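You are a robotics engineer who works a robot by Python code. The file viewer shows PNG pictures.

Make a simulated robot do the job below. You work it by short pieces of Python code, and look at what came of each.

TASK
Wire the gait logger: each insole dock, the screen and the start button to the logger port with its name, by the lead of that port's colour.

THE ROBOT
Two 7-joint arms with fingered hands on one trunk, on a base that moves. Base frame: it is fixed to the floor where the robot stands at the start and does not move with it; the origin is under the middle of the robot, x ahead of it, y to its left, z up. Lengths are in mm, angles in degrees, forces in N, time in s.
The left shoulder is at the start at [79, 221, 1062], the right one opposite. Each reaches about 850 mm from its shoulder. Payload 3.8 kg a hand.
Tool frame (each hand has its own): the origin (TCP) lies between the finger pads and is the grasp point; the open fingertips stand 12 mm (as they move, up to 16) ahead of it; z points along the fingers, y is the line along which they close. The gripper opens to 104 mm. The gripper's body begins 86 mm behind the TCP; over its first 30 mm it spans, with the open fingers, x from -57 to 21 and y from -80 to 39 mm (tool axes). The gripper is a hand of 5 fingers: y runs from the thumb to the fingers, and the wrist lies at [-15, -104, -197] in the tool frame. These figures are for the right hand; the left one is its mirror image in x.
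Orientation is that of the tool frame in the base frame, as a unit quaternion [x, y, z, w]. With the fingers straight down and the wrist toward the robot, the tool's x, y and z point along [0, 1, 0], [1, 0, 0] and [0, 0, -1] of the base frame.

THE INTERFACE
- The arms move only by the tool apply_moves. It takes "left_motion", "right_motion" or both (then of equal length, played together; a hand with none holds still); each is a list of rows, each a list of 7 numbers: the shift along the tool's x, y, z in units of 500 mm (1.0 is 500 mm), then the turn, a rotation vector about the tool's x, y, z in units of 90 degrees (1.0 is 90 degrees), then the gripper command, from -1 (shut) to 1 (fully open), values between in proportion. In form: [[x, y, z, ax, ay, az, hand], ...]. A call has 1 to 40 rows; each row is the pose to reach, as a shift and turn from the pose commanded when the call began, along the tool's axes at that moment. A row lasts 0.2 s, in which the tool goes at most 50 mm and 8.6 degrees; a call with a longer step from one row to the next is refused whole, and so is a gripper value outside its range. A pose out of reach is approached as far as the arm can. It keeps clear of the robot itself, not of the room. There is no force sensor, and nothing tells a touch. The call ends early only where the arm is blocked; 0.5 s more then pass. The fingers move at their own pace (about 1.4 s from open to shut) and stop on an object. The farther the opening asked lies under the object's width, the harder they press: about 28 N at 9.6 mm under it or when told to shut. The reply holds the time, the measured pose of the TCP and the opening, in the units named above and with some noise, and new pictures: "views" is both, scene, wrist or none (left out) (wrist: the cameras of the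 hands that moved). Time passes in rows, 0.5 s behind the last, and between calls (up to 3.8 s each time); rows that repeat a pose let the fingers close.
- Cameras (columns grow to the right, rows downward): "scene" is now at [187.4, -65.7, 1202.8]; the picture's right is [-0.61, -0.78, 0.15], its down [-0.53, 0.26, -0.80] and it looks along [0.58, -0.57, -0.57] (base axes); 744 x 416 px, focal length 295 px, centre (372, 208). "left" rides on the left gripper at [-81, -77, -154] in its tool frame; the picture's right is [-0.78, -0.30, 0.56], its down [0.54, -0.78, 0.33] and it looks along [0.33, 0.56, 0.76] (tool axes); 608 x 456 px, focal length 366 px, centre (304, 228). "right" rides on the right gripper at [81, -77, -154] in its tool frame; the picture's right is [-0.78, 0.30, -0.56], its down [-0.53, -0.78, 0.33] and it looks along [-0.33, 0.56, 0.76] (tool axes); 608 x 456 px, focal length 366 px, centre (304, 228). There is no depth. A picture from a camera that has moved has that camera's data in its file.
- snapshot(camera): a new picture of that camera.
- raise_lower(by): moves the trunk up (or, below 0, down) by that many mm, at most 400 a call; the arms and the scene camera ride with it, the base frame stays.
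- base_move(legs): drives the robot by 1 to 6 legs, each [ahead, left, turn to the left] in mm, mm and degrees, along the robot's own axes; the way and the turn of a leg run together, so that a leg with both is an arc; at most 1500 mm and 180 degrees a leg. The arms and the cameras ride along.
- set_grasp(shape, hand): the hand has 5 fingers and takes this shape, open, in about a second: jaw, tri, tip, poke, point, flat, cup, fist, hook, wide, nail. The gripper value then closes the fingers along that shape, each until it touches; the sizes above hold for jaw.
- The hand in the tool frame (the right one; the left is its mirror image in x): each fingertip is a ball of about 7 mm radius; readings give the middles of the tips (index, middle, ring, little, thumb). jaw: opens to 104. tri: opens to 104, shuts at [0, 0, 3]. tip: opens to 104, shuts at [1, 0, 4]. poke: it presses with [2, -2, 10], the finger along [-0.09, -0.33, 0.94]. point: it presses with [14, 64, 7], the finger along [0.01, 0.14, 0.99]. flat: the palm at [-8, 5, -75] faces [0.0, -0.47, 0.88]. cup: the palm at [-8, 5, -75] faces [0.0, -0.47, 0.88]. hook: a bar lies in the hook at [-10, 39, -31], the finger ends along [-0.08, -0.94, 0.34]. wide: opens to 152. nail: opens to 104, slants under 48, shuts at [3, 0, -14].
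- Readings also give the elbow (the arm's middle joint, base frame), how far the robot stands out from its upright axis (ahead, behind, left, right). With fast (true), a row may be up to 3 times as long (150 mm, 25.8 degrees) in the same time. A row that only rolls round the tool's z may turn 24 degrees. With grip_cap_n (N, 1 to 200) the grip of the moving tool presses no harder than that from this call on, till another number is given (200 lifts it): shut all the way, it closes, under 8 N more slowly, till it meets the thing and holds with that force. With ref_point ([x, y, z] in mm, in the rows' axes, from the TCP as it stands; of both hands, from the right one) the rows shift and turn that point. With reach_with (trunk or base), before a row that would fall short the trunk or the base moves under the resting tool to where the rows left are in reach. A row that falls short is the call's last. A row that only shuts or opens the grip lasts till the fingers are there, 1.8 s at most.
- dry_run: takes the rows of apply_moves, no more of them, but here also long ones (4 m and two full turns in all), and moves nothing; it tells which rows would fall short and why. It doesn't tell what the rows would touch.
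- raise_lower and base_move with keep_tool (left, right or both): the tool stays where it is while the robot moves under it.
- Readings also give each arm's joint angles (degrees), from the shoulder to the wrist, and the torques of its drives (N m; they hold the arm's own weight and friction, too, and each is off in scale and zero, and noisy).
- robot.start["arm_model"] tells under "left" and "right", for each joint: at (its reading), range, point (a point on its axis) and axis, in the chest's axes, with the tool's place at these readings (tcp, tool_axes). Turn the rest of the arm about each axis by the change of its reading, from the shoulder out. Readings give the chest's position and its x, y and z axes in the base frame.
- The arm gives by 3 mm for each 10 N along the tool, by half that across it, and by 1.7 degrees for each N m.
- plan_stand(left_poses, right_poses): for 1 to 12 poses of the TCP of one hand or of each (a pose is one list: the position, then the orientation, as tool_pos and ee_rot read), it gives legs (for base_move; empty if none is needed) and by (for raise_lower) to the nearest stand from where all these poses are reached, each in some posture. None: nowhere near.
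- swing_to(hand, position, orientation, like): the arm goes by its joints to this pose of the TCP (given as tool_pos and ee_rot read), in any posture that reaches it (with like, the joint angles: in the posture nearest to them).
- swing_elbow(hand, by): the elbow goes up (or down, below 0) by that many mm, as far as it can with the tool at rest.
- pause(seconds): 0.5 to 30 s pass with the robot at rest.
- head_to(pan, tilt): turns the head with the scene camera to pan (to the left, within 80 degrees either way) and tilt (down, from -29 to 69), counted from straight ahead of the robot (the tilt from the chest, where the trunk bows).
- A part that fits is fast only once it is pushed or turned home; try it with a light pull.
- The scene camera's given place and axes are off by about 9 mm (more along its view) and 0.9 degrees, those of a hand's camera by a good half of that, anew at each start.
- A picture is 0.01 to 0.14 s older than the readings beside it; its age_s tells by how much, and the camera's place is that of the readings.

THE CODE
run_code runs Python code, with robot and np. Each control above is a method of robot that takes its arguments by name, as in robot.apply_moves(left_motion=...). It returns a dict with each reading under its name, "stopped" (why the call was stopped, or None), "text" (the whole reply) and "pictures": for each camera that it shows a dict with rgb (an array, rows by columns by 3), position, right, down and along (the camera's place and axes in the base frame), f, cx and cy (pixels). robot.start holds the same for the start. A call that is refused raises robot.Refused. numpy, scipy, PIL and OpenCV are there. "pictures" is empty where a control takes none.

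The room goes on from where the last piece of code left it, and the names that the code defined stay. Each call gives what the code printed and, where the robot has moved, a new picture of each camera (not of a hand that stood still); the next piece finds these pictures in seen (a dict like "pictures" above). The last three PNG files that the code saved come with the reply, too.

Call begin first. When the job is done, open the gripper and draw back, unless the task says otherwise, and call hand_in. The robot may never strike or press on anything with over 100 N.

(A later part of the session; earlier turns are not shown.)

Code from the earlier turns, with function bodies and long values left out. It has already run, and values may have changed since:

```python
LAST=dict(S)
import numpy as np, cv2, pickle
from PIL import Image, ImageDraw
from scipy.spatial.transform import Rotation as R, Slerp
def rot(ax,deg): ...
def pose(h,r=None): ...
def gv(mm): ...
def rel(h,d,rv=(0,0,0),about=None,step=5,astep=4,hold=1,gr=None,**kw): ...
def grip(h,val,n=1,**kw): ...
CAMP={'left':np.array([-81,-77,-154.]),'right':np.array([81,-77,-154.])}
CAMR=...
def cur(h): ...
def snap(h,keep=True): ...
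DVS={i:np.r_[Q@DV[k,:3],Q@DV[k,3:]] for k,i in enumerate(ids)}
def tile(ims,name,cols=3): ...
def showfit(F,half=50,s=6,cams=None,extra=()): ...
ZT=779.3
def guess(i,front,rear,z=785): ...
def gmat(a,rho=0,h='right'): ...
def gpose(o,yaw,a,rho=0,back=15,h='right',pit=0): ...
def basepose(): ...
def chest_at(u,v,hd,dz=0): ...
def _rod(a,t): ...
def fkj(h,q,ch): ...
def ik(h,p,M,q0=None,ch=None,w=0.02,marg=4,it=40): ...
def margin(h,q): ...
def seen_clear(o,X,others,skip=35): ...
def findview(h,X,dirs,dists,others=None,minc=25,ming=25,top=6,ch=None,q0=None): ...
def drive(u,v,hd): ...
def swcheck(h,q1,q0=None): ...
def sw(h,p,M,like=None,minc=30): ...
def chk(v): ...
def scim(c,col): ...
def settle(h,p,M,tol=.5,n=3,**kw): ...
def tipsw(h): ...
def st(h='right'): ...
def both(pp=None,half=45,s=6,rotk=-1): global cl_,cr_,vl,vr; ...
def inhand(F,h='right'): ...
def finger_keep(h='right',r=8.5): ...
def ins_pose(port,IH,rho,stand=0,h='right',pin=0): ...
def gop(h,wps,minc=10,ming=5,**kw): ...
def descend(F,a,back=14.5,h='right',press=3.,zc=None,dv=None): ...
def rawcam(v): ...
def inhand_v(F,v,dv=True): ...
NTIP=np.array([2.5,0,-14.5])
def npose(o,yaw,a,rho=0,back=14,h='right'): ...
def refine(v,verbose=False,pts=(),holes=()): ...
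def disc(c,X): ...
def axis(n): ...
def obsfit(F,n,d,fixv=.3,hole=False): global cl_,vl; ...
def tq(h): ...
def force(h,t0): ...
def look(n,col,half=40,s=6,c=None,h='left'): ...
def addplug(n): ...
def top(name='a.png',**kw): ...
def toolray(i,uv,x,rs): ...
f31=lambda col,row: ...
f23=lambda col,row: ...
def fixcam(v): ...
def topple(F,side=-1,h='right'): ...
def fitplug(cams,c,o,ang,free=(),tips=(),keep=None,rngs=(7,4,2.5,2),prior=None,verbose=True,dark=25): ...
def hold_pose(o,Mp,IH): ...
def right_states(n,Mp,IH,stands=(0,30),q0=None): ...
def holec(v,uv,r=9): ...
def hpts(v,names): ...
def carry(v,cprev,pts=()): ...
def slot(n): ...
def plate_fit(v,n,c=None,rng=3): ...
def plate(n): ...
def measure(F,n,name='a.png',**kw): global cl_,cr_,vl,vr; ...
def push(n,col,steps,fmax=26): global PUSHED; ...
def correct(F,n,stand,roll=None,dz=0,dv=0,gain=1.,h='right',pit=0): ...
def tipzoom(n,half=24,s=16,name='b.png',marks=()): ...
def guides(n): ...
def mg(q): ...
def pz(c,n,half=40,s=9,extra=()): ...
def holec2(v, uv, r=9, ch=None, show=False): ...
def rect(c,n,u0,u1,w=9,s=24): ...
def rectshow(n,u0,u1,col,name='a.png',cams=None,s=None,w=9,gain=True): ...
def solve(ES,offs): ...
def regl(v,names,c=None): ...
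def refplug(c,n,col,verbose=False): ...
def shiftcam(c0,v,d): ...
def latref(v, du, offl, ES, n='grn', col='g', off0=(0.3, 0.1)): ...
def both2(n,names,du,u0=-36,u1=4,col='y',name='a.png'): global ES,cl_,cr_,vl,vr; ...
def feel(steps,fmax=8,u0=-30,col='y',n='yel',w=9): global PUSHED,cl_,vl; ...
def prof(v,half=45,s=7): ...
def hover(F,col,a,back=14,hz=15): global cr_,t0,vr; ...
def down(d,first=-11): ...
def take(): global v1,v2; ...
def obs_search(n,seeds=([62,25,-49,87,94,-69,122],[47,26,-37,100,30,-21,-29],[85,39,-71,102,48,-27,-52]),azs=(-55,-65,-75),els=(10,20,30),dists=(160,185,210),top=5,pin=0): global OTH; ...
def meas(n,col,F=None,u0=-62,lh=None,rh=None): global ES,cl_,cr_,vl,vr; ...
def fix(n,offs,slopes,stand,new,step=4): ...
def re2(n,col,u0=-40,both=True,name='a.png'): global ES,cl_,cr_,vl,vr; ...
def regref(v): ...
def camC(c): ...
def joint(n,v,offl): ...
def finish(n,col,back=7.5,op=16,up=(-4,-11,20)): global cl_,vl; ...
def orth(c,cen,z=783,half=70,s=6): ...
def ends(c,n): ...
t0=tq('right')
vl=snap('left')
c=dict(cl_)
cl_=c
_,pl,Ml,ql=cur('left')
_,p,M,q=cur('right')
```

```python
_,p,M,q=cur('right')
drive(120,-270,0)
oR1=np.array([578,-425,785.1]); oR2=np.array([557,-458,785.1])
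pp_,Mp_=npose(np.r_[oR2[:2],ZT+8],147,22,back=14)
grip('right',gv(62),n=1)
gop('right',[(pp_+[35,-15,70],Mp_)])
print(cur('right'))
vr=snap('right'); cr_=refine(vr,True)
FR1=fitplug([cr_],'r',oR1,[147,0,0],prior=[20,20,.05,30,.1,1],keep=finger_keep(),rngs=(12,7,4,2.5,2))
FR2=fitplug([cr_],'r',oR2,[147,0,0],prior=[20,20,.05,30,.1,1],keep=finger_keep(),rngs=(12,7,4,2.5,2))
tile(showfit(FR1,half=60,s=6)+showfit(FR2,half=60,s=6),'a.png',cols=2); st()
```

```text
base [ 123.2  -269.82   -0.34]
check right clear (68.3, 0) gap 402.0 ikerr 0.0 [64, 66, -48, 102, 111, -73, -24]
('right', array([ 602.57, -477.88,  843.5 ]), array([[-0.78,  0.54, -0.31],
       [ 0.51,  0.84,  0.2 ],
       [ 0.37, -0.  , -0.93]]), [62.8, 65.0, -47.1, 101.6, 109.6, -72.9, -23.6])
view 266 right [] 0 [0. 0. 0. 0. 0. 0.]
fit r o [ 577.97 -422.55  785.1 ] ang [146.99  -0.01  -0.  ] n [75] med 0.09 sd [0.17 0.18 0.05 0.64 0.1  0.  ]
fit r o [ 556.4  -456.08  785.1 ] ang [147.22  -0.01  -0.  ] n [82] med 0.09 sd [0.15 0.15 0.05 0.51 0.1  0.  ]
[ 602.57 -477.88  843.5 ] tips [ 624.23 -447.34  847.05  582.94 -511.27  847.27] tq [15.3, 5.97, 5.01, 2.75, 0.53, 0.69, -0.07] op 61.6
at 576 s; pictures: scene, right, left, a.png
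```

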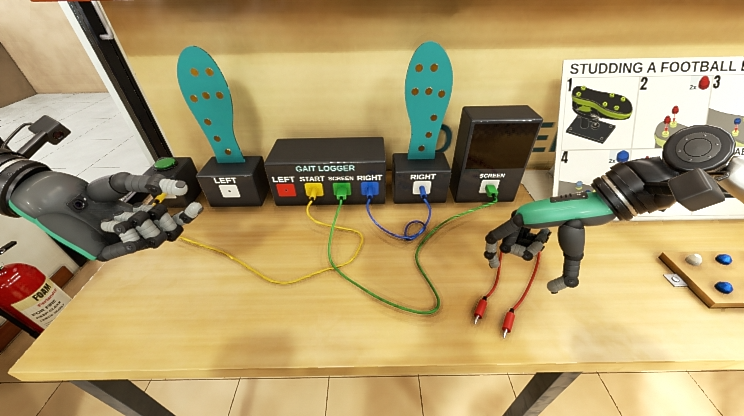

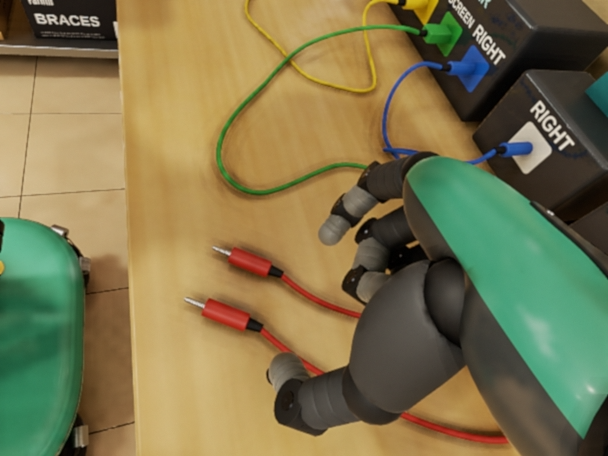

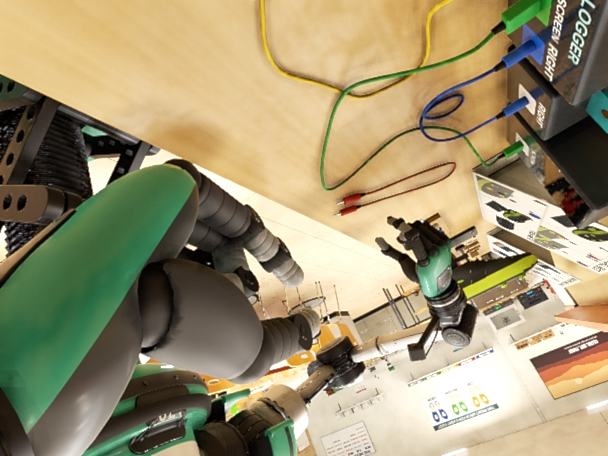

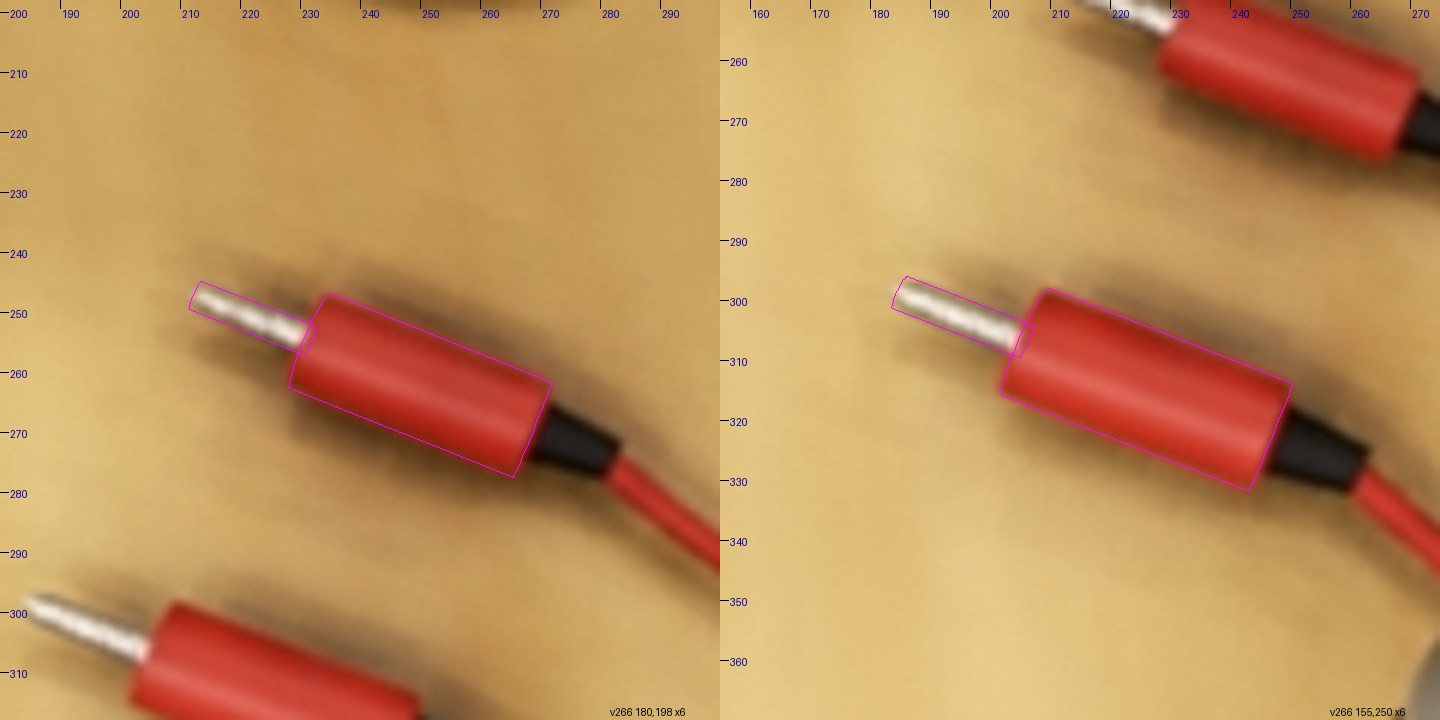

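```python
th=np.array(tipsw('right'))[4]; t0=tq('right'); e57=np.array([np.cos(np.radians(57)),np.sin(np.radians(57)),0])
rel('right',np.array([579.9+1.5,-445.6-1,802])-th,step=12); st()
rel('right',[0,0,-12.5],step=4); st(); print(force('right',t0))
rel('right',e57*23,step=3); st(); print(force('right',t0))
rel('right',-e57*4+[0,0,32],step=6)
grip('right',gv(21),n=2)
rel('right',-e57*25+[20,-12,0],step=12)
vr=snap('right'); cr_=refine(vr,True)
Image.fromarray(orth(cr_,[595,-420])).save('a.png'); st()
```

```text
[ 598.42 -412.35  798.5 ] tips [ 620.21 -381.91  802.02  578.64 -445.65  802.3 ] tq [16.09, 5.62, 4.81, 3.96, 0.43, 0.76, -0.1] op 61.6
[ 598.12 -413.62  785.5 ] tips [ 619.91 -383.18  789.02  578.02 -447.06  791.22] tq [15.6, 4.31, 4.0, 3.35, 0.19, 0.55, -0.07] op 61.6
[ 0.02  1.92 -2.11]
[ 611.56 -393.95  785.5 ] tips [ 633.33 -363.48  788.89  591.07 -427.48  790.08] tq [16.66, 3.64, 4.44, 3.37, 0.25, 0.88, -0.05] op 61.7
[ 1.21  2.89 -1.23]
view 267 right [] 0 [0. 0. 0. 0. 0. 0.]
[ 613.54 -430.36  817.3 ] tips [ 626.5  -417.34  831.77  607.44 -447.41  831.42] tq [16.37, 5.43, 4.91, 3.49, 0.43, 0.81, 0.0] op 22.1
at 586 s; pictures: scene, right, a.png
```

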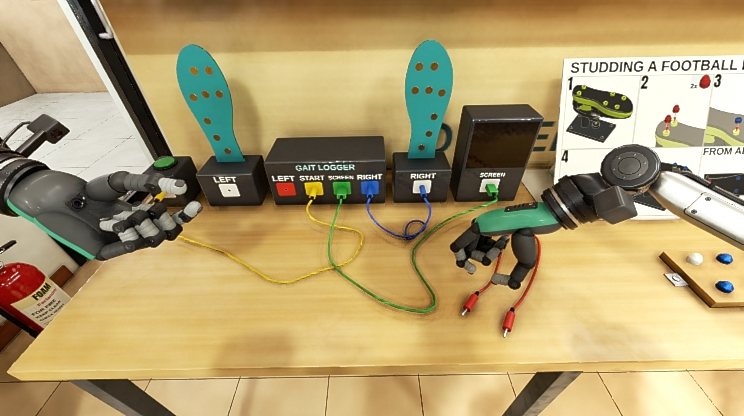

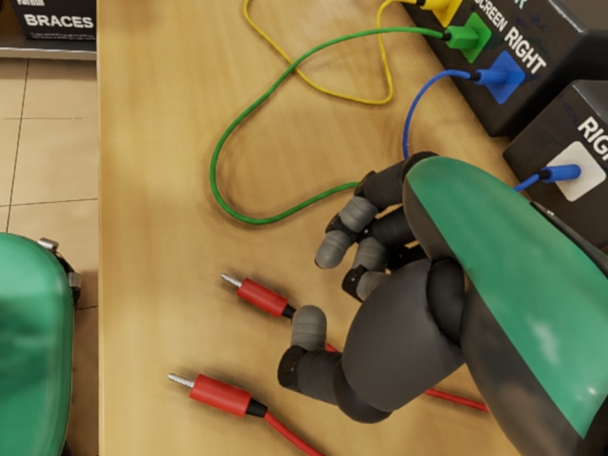

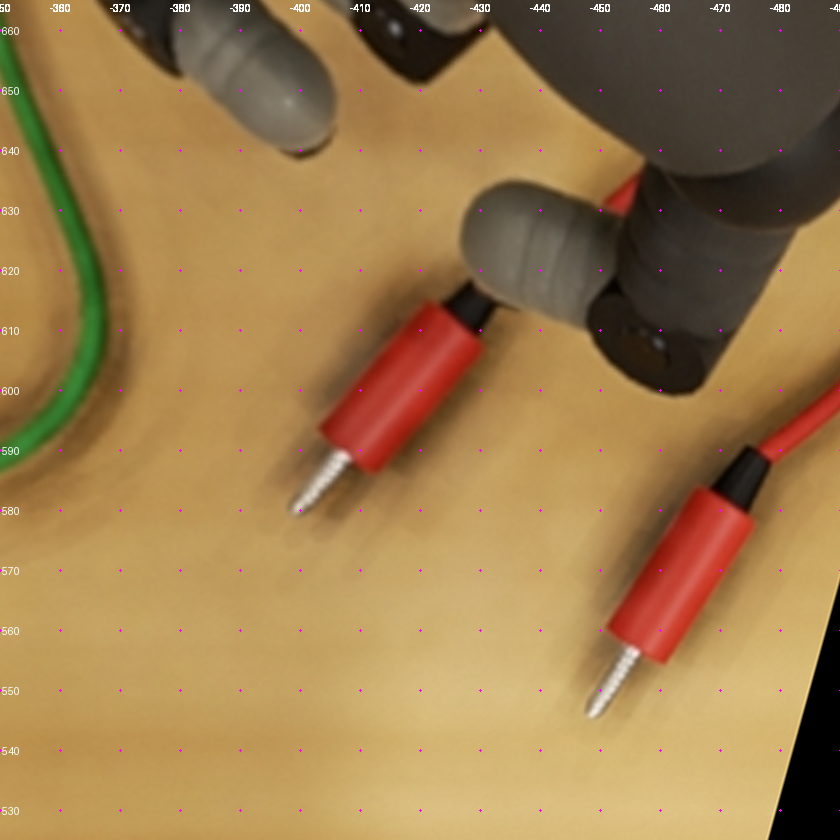

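```python
FR1=fitplug([cr_],'r',[589,-408,785.1],[139,0,0],prior=[20,20,.05,30,.1,1],keep=finger_keep())
G,d=hover(FR1,'r',22,back=14.5)
p,M=pose('right'); mid=p+M@NTIP; d=G['o']-G['M'][:,0]*15.5-mid; print(d)
```

```text
fit r o [ 589.7  -409.03  785.1 ] ang [139.35  -0.     0.  ] n [88] med 0.1 sd [0.14 0.14 0.05 0.48 0.1  0.  ]
check right clear (13.3, 0) gap 355.5 ikerr 0.1 [58, 62, -52, 108, 98, -60, -11]
OFF right [ 600.73 -414.72  787.  ] err [ 2.4   1.73 -0.92] 0.7

fit r o [ 589.67 -409.72  785.1 ] ang [140.92   0.    -0.  ] n [70] med 0.28 sd [0.13 0.15 0.05 0.57 0.1  0.  ]
offset [ -3.2  -1.7 -16.1] tips z 801.2360275679818 801.2672639729327 dyaw 1.6 [0. 0. 0. 0. 0. 0.]
[ -1.55  -2.82 -16.26]
at 587 s; pictures: scene, right, a.png
```

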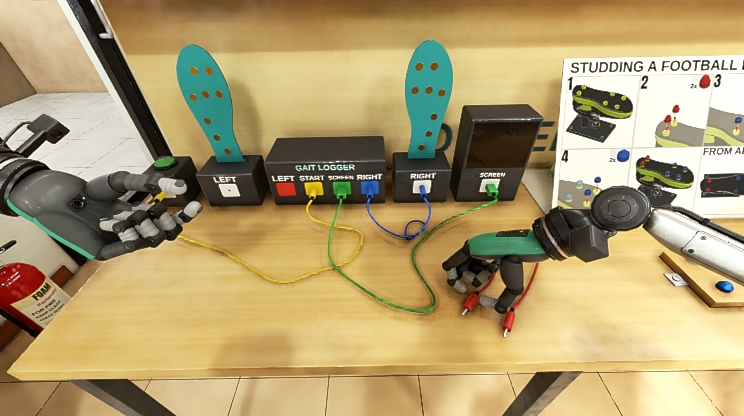

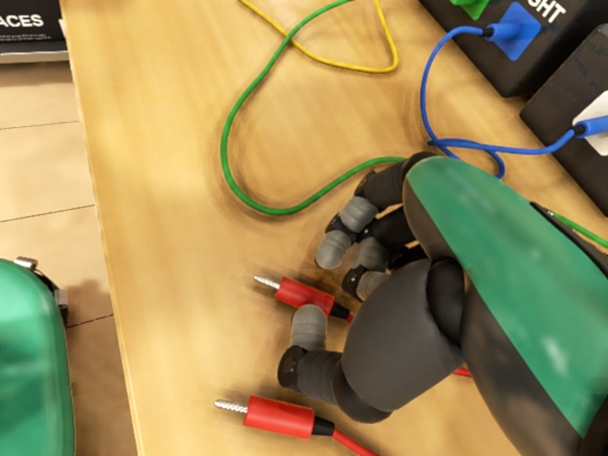

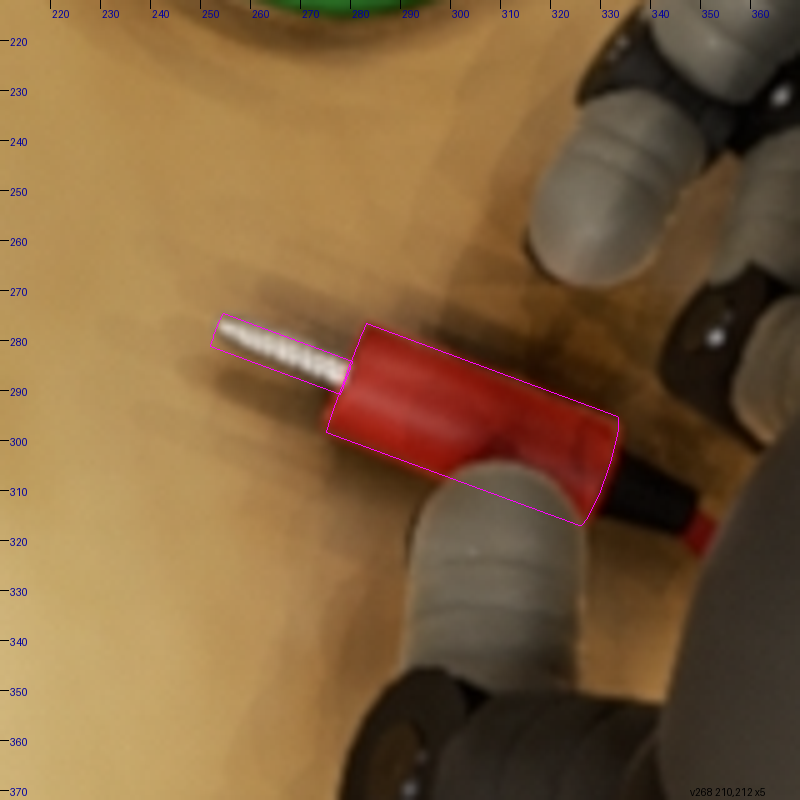

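```python
def tcp_from(v,h='right'):
    C=np.c_[v['right'],v['down'],v['along']]; U_,_,V_=np.linalg.svd(C); C=U_@V_; M=C@CAMR[h].T; return np.array(v['position'])-M@CAMP[h],M
def pickoff(G,v,back=15.5):
    p,M=tcp_from(v); mid=p+M@NTIP+DVS[v['id']][:3]; d=G['o']-G['M'][:,0]*back-mid; print('d',d.round(1),'p',p.round(1),pose('right')[0].round(1)); return d
d=pickoff(G,vr)
down(d,first=-9)
```

```text
d [ -1.9   0.3 -16.2] p [ 601.1 -417.8  786.9] [ 600.7 -414.7  787. ]
[ 597.79 -416.6   777.1 ] tips [ 612.39 -405.23  791.39  589.79 -432.75  791.34] tq [14.97, 4.99, 4.78, 3.24, 0.29, 0.85, -0.03] op 22.1
[ 0.55  0.63 -0.53]
[ 597.95 -416.44  777.1 ] tips [ 612.54 -405.07  791.39  589.95 -432.59  791.34] tq [14.91, 4.82, 4.67, 3.24, 0.29, 0.85, -0.1] op 22.1
[ 0.62  0.89 -0.83]
[ 598.42 -414.47  775.6 ] tips [ 613.07 -403.14  789.87  590.47 -430.66  789.82] tq [15.05, 5.36, 4.59, 3.27, 0.32, 0.82, -0.09] op 22.1
[ 0.27  0.33 -0.49]
[ 598.21 -416.88  774.  ] tips [ 612.85 -405.55  788.27  590.26 -433.07  788.22] tq [16.11, 5.15, 4.57, 3.11, 0.26, 0.66, -0.02] op 22.1
[ 0.1  -0.27  0.14]
[ 598.52 -416.87  773.8 ] tips [ 613.16 -405.56  788.09  587.73 -433.55  788.66] tq [14.44, 4.85, 4.11, 2.9, 0.12, 0.51, -0.09] op 22.0
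[-0.    0.22 -2.01]
[ 598.78 -416.99  773.9 ] tips [ 612.43 -405.05  788.19  587.94 -433.7   788.69] tq [10.95, 6.72, 3.1, 2.66, -0.09, 0.11, -0.23] op 21.0
[-1.6  -1.27 -4.99]
at 591 s; pictures: scene, right
```

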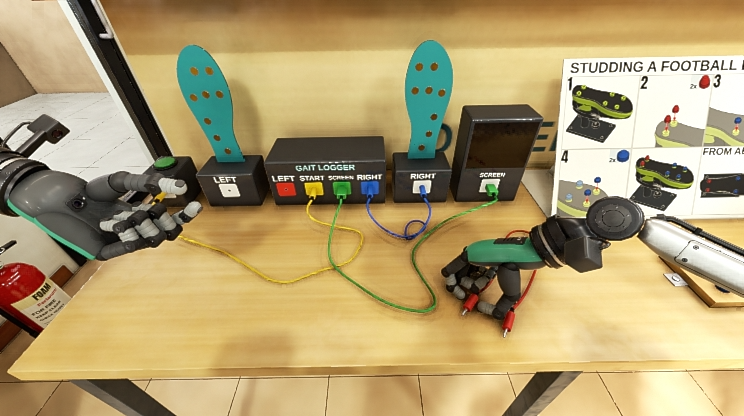

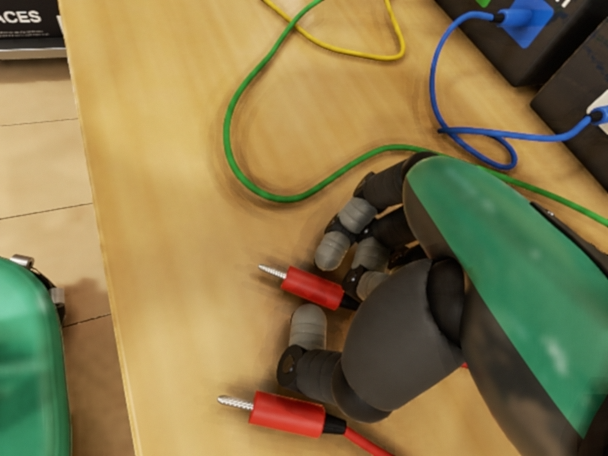

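```python
rel('right',[0,0,1])
take()
p,M=pose('right')
_,M100=npose(np.zeros(3),105,22)
sl=Slerp([0,1],R.from_matrix([M,M100]))
wps=[(p+[-10,10,45],M),(np.array([575,-300,840.]),sl(.6).as_matrix()),(np.array([575,-200,815.]),M100)]
gop('right',wps,minc=5,step=15,astep=4)
top()
```

```text
[ 598.61 -416.21  773.6 ] tips [ 606.5  -409.99  787.54  591.12 -428.29  788.12] tq [13.09, 6.05, 3.87, 2.79, 0.1, 0.59, -0.15] op 9.9
[ 599.17 -418.13  785.7 ] tips [ 606.52 -411.45  800.8   593.47 -430.79  801.56] tq [15.71, 6.19, 4.97, 3.53, 0.4, 0.66, -0.07] op 7.6
[ 599.25 -418.63  785.8 ] tips [ 606.25 -413.1   800.49  593.25 -430.4   801.01] tq [15.34, 5.18, 4.79, 3.39, 0.34, 0.76, -0.03] op 7.3
[ 599.21 -418.54  785.8 ] tips [ 606.26 -412.92  799.1   593.22 -430.31  801.01] tq [15.56, 5.39, 4.7, 3.33, 0.35, 0.76, -0.04] op 6.2
[ 599.21 -418.54  785.8 ] tips [ 606.66 -412.47  799.95  593.22 -430.31  801.01] tq [15.52, 5.46, 4.74, 3.27, 0.34, 0.75, -0.07] op 6.1
check right clear (33.6, 0) gap 154.1 ikerr 0.1 [66, 32, -67, 122, 37, -73, 72]
OFF right [ 577.29 -198.36  816.8 ] err [2.29 1.64 1.8 ] 0.4
at 600 s; pictures: scene, right, a.png
```

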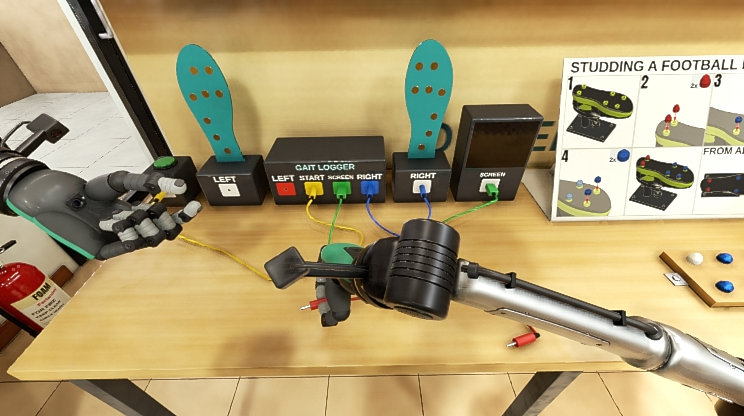

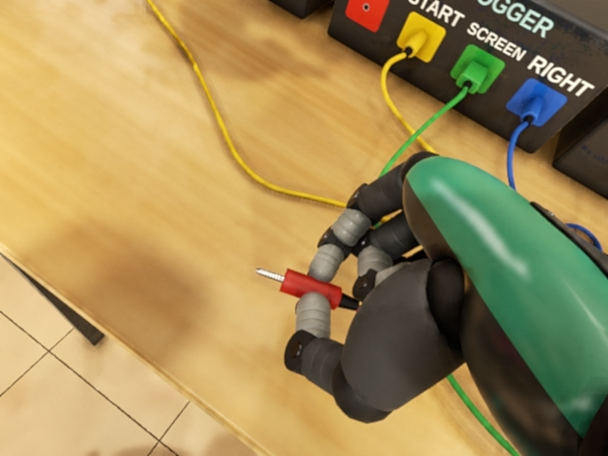

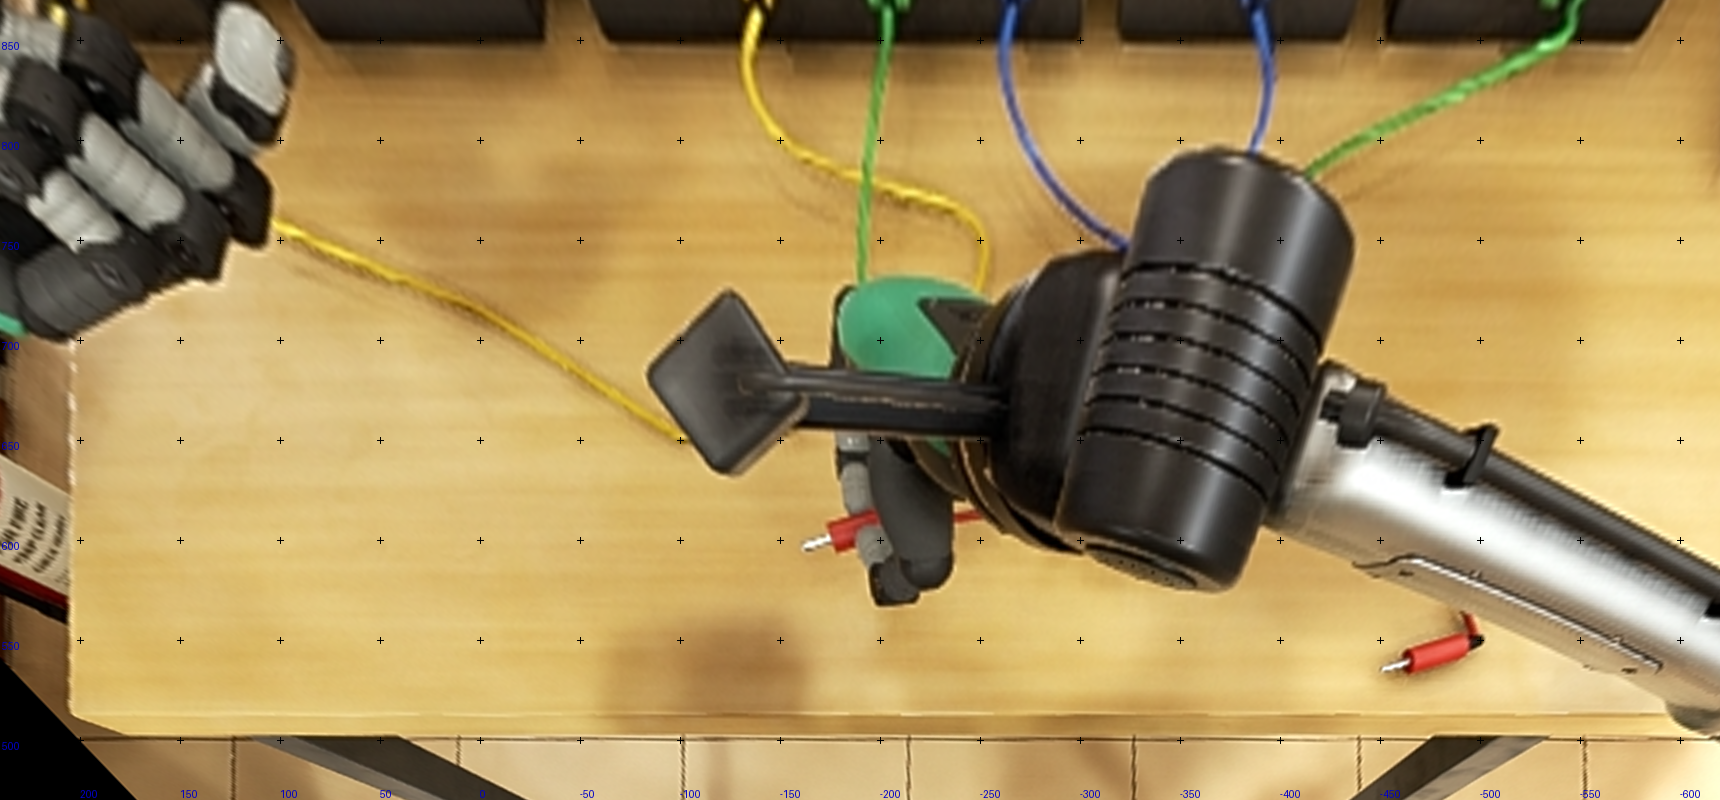

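```python
t0=tq('right'); p,M=pose('right')
rel('right',[0,0,776.5-p[2]],step=8); st(); print(force('right',t0))
rel('right',[0,0,-1.5]); st(); print(force('right',t0))
grip('right',gv(21),n=2)
rel('right',[0,0,15],step=5)
rel('right',[15,-10,70],step=15)
p,M=pose('right')
pp_,Mp_=npose(np.r_[540,-463,ZT+8],108,22,back=14)
gop('right',[(pp_+[40,-10,90],Mp_)])
vr=snap('right'); cr_=refine(vr,True)
Image.fromarray(orth(cr_,[580,-440],half=110,s=4)).save('b.png'); st()
top()
```

```text
[ 576.6  -198.81  775.4 ] tips [ 586.12 -198.14  789.59  565.69 -204.99  790.6 ] tq [15.19, -0.65, 4.06, 5.56, -0.46, 0.88, 0.01] op 5.8
[-1.2  -0.87  0.81]
[ 575.47 -197.09  774.5 ] tips [ 584.99 -196.42  788.69  564.56 -203.27  789.7 ] tq [15.14, -1.57, 3.98, 4.77, -0.43, 0.78, -0.1] op 6.0
[ 0.05  0.54 -0.83]
check right clear (85.5, 1) gap 190.4 ikerr 0.1 [56, 87, -45, 127, 92, -46, 26]
OFF right [ 584.98 -485.44  858.9 ] err [ 1.62 -2.08 -4.02] 0.3

view 272 right [] 0 [0. 0. 0. 0. 0. 0.]
[ 584.98 -485.44  858.9 ] tips [ 602.98 -482.96  870.69  568.09 -494.02  874.27] tq [11.37, 7.72, 4.69, 0.8, -0.08, 0.94, 0.0] op 21.1
at 608 s; pictures: scene, right, b.png, a.png
```

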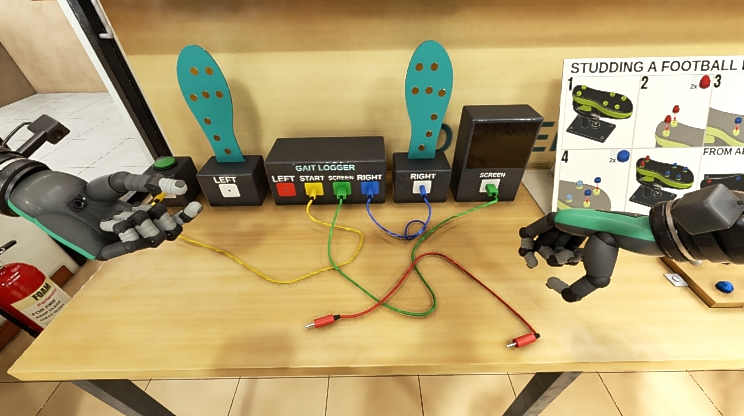

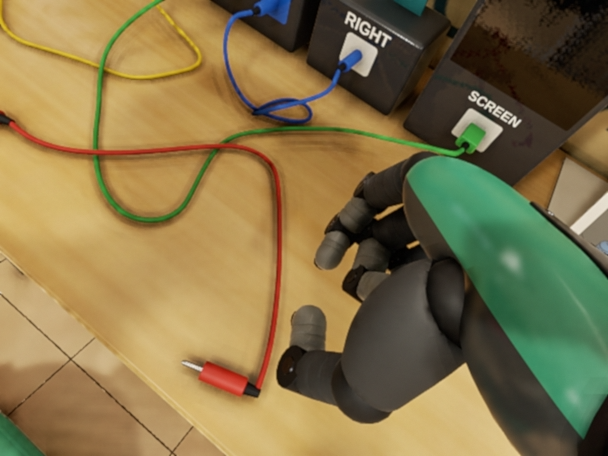

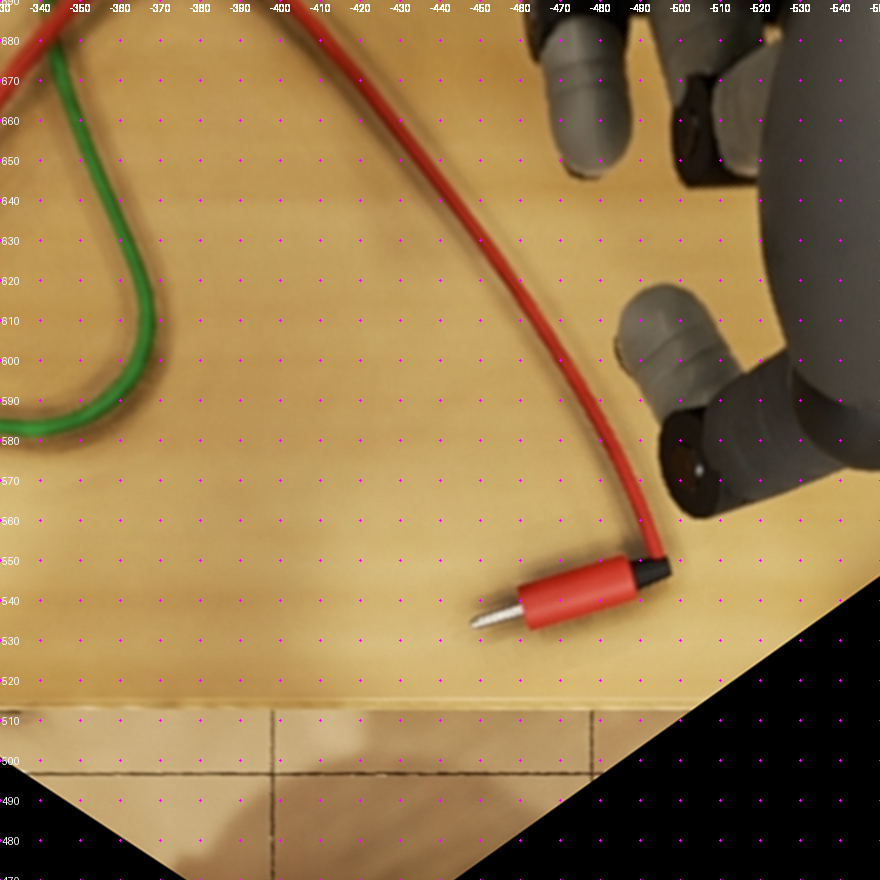

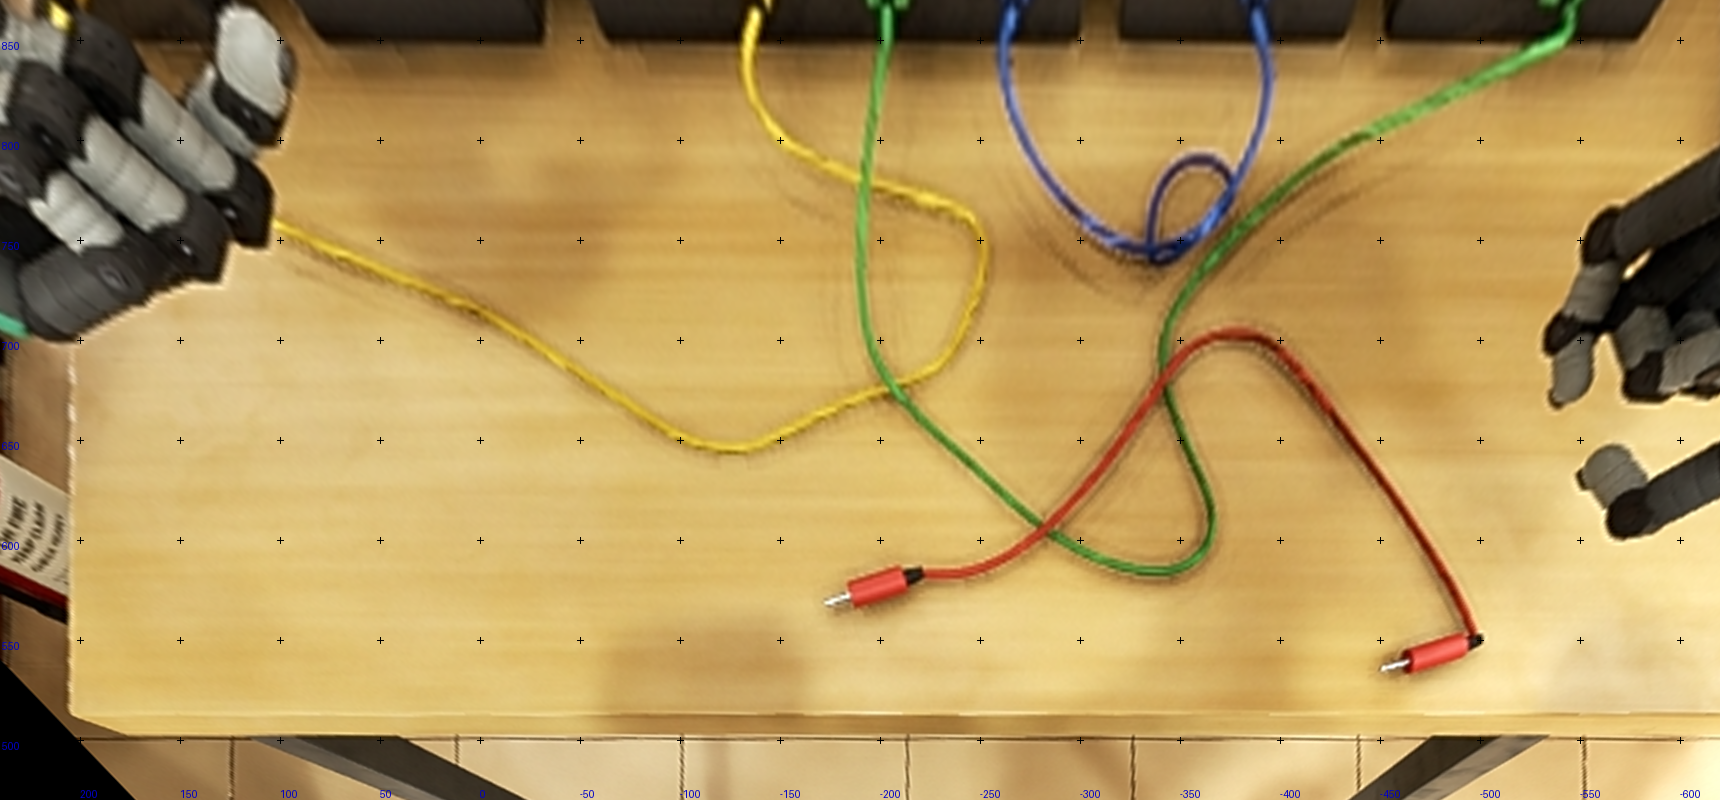

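```python
FR2=fitplug([cr_],'r',[538,-461,785.1],[106,0,0],prior=[20,20,.05,30,.1,1],keep=finger_keep())
G,d=hover(FR2,'r',23,back=14.5)
d=pickoff(G,vr)
```

```text
fit r o [ 537.62 -461.56  785.1 ] ang [106.67   0.     0.  ] n [85] med 0.1 sd [0.13 0.14 0.05 0.46 0.1  0.  ]
check right clear (13.2, 0) gap 417.9 ikerr 0.1 [45, 92, -52, 133, 78, -31, 34]
OFF right [ 539.16 -472.07  792.  ] err [-1.65  0.15  4.02] 0.6

fit r o [ 536.71 -461.21  785.1 ] ang [107.61   0.01   0.  ] n [73] med 0.17 sd [0.12 0.13 0.05 0.51 0.1  0.  ]
offset [  1.3   0.3 -20.4] tips z 803.6962169546488 807.3362126511844 dyaw 0.9 [0. 0. 0. 0. 0. 0.]
d [  0.2  -0.5 -20.6] p [ 540.2 -472.3  791.4] [ 539.2 -472.1  792. ]
at 610 s; pictures: scene, right, a.png
```

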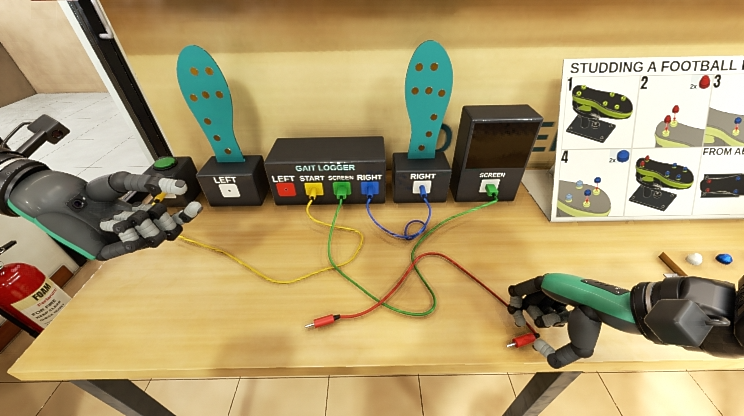

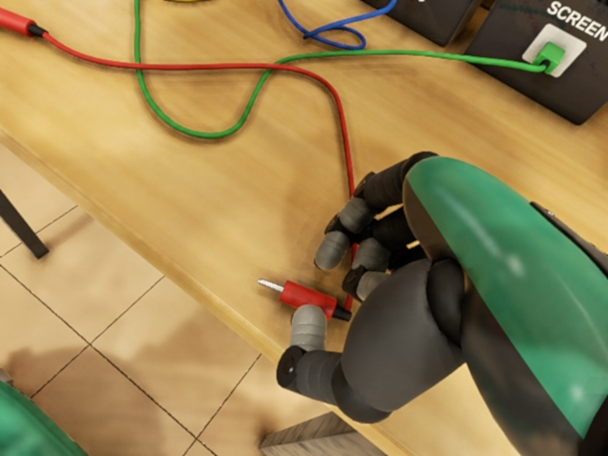

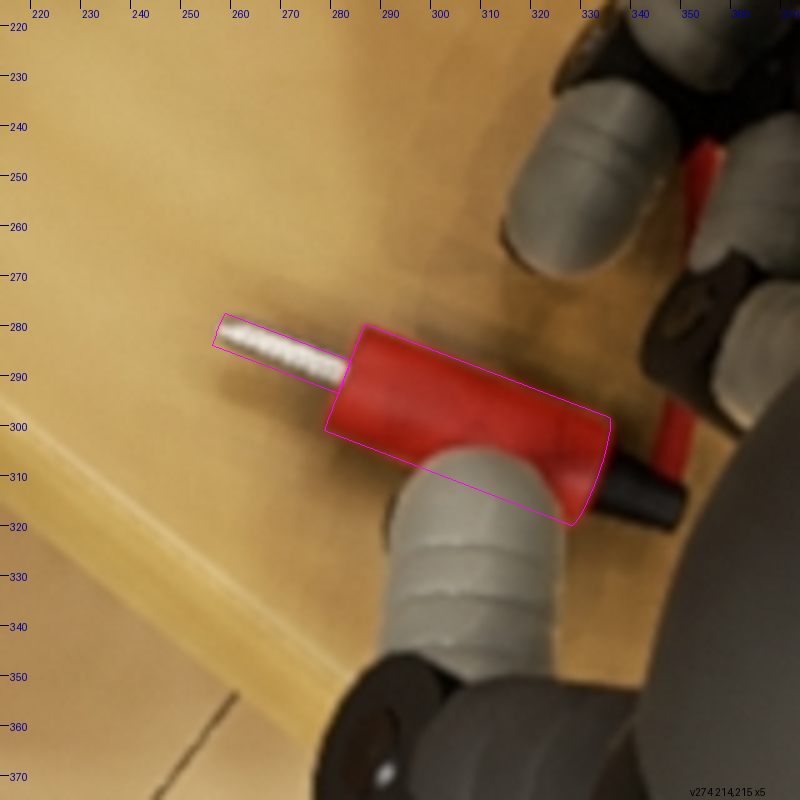

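```python
down(d+[0.3,-0.7,0],first=-13)
```

```text
[ 540.24 -472.12  777.9 ] tips [ 558.36 -470.13  789.59  523.35 -480.77  793.23] tq [8.65, 8.53, 4.02, 1.99, -0.12, 1.07, 0.02] op 21.1
[-0.35  0.18  0.36]
[ 540.04 -473.35  777.1 ] tips [ 558.16 -471.36  788.8   523.13 -481.94  792.45] tq [8.38, 9.64, 3.93, 2.08, -0.05, 1.16, -0.08] op 21.1
[-1.67 -1.01  1.73]
[ 540.17 -471.93  774.7 ] tips [ 558.29 -469.93  786.4   523.26 -480.52  790.05] tq [8.58, 8.58, 3.83, 1.95, 0.0, 1.16, -0.1] op 21.1
[-0.23  0.49  0.02]
[ 540.93 -471.66  774.1 ] tips [ 559.08 -469.65  785.75  524.06 -480.25  789.5 ] tq [8.69, 8.9, 3.97, 2.18, -0.12, 1.14, 0.02] op 21.1
[-0.92 -0.11  1.06]
[ 540.48 -471.61  773.6 ] tips [ 559.17 -469.91  786.58  523.52 -480.17  788.9 ] tq [7.38, 9.59, 3.2, 2.34, -0.03, 0.52, -0.09] op 21.4
[-4.01 -1.84  0.93]
at 613 s; pictures: scene, right
```

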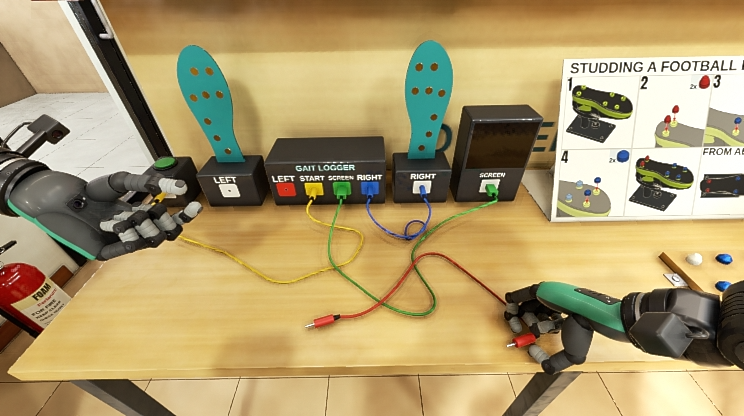

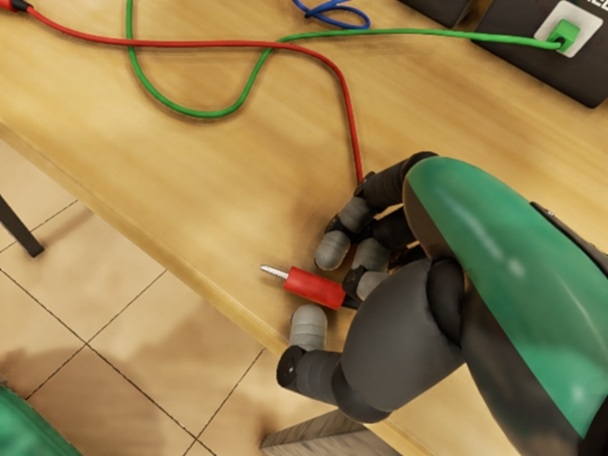

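```python
take()
```

```text
[ 540.59 -472.52  773.1 ] tips [ 550.82 -471.38  786.19  527.94 -479.66  788.39] tq [7.68, 9.14, 3.15, 1.84, -0.11, 0.44, -0.12] op 8.8
[ 539.64 -472.22  786.2 ] tips [ 549.9  -471.72  800.52  528.01 -479.11  801.07] tq [9.66, 9.43, 4.2, 2.06, 0.02, 1.15, -0.09] op 7.4
[ 539.73 -472.19  786.2 ] tips [ 549.71 -472.15  799.06  528.1  -479.08  801.07] tq [8.9, 8.99, 4.02, 2.1, -0.02, 1.08, -0.01] op 6.9
[ 539.73 -472.19  786.2 ] tips [ 548.41 -470.6   800.83  528.1  -479.08  801.07] tq [8.92, 8.79, 4.18, 2.02, -0.06, 1.03, -0.04] op 6.6
[ 539.64 -472.22  786.2 ] tips [ 546.98 -471.07  798.87  528.01 -479.11  801.07] tq [8.88, 8.9, 4.2, 1.95, -0.07, 1.07, -0.01] op 5.4
at 617 s; pictures: scene, right, a.png
```

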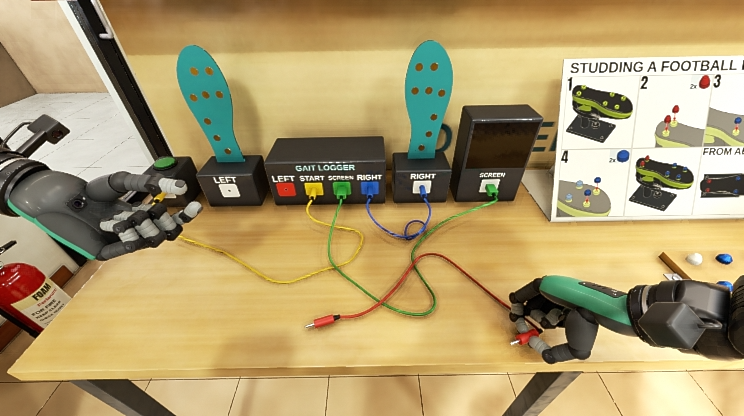

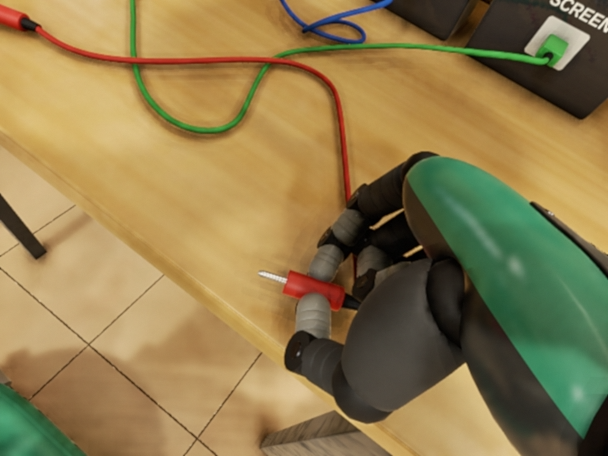

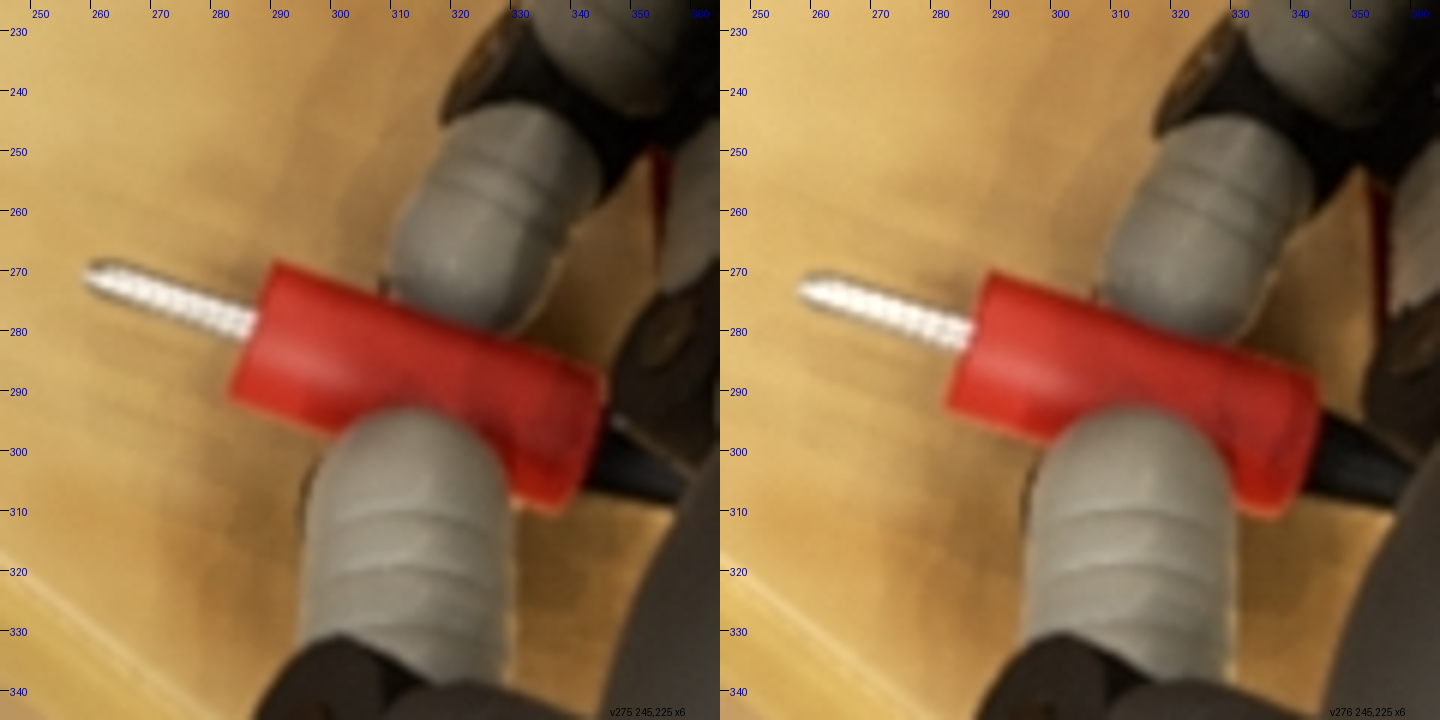

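```python
p,M=pose('right')
_,M70=npose(np.zeros(3),75,23)
gop('right',[(p+[15,0,60],M),(np.array([650,-400,910.]),M70)],step=20,astep=5)
print(LAST['left_elbow'],cur('left'))
drive(175,10,0)
top()
```

```text
check right clear (41.4, 0) gap 298.2 ikerr 0.3 [67, 55, -46, 128, 49, -82, 81]
[338.0, 127.1, 1014.3] ('left', array([612.32, -60.34, 981.7 ]), array([[-1.  , -0.02,  0.02],
       [-0.02, -0.19, -0.98],
       [ 0.02, -0.98,  0.19]]), [53.6, 76.5, -35.9, 100.9, 141.7, -75.7, 106.2])
base [173.09  11.74  -0.34]
at 622 s; pictures: scene, right, left, a.png
```

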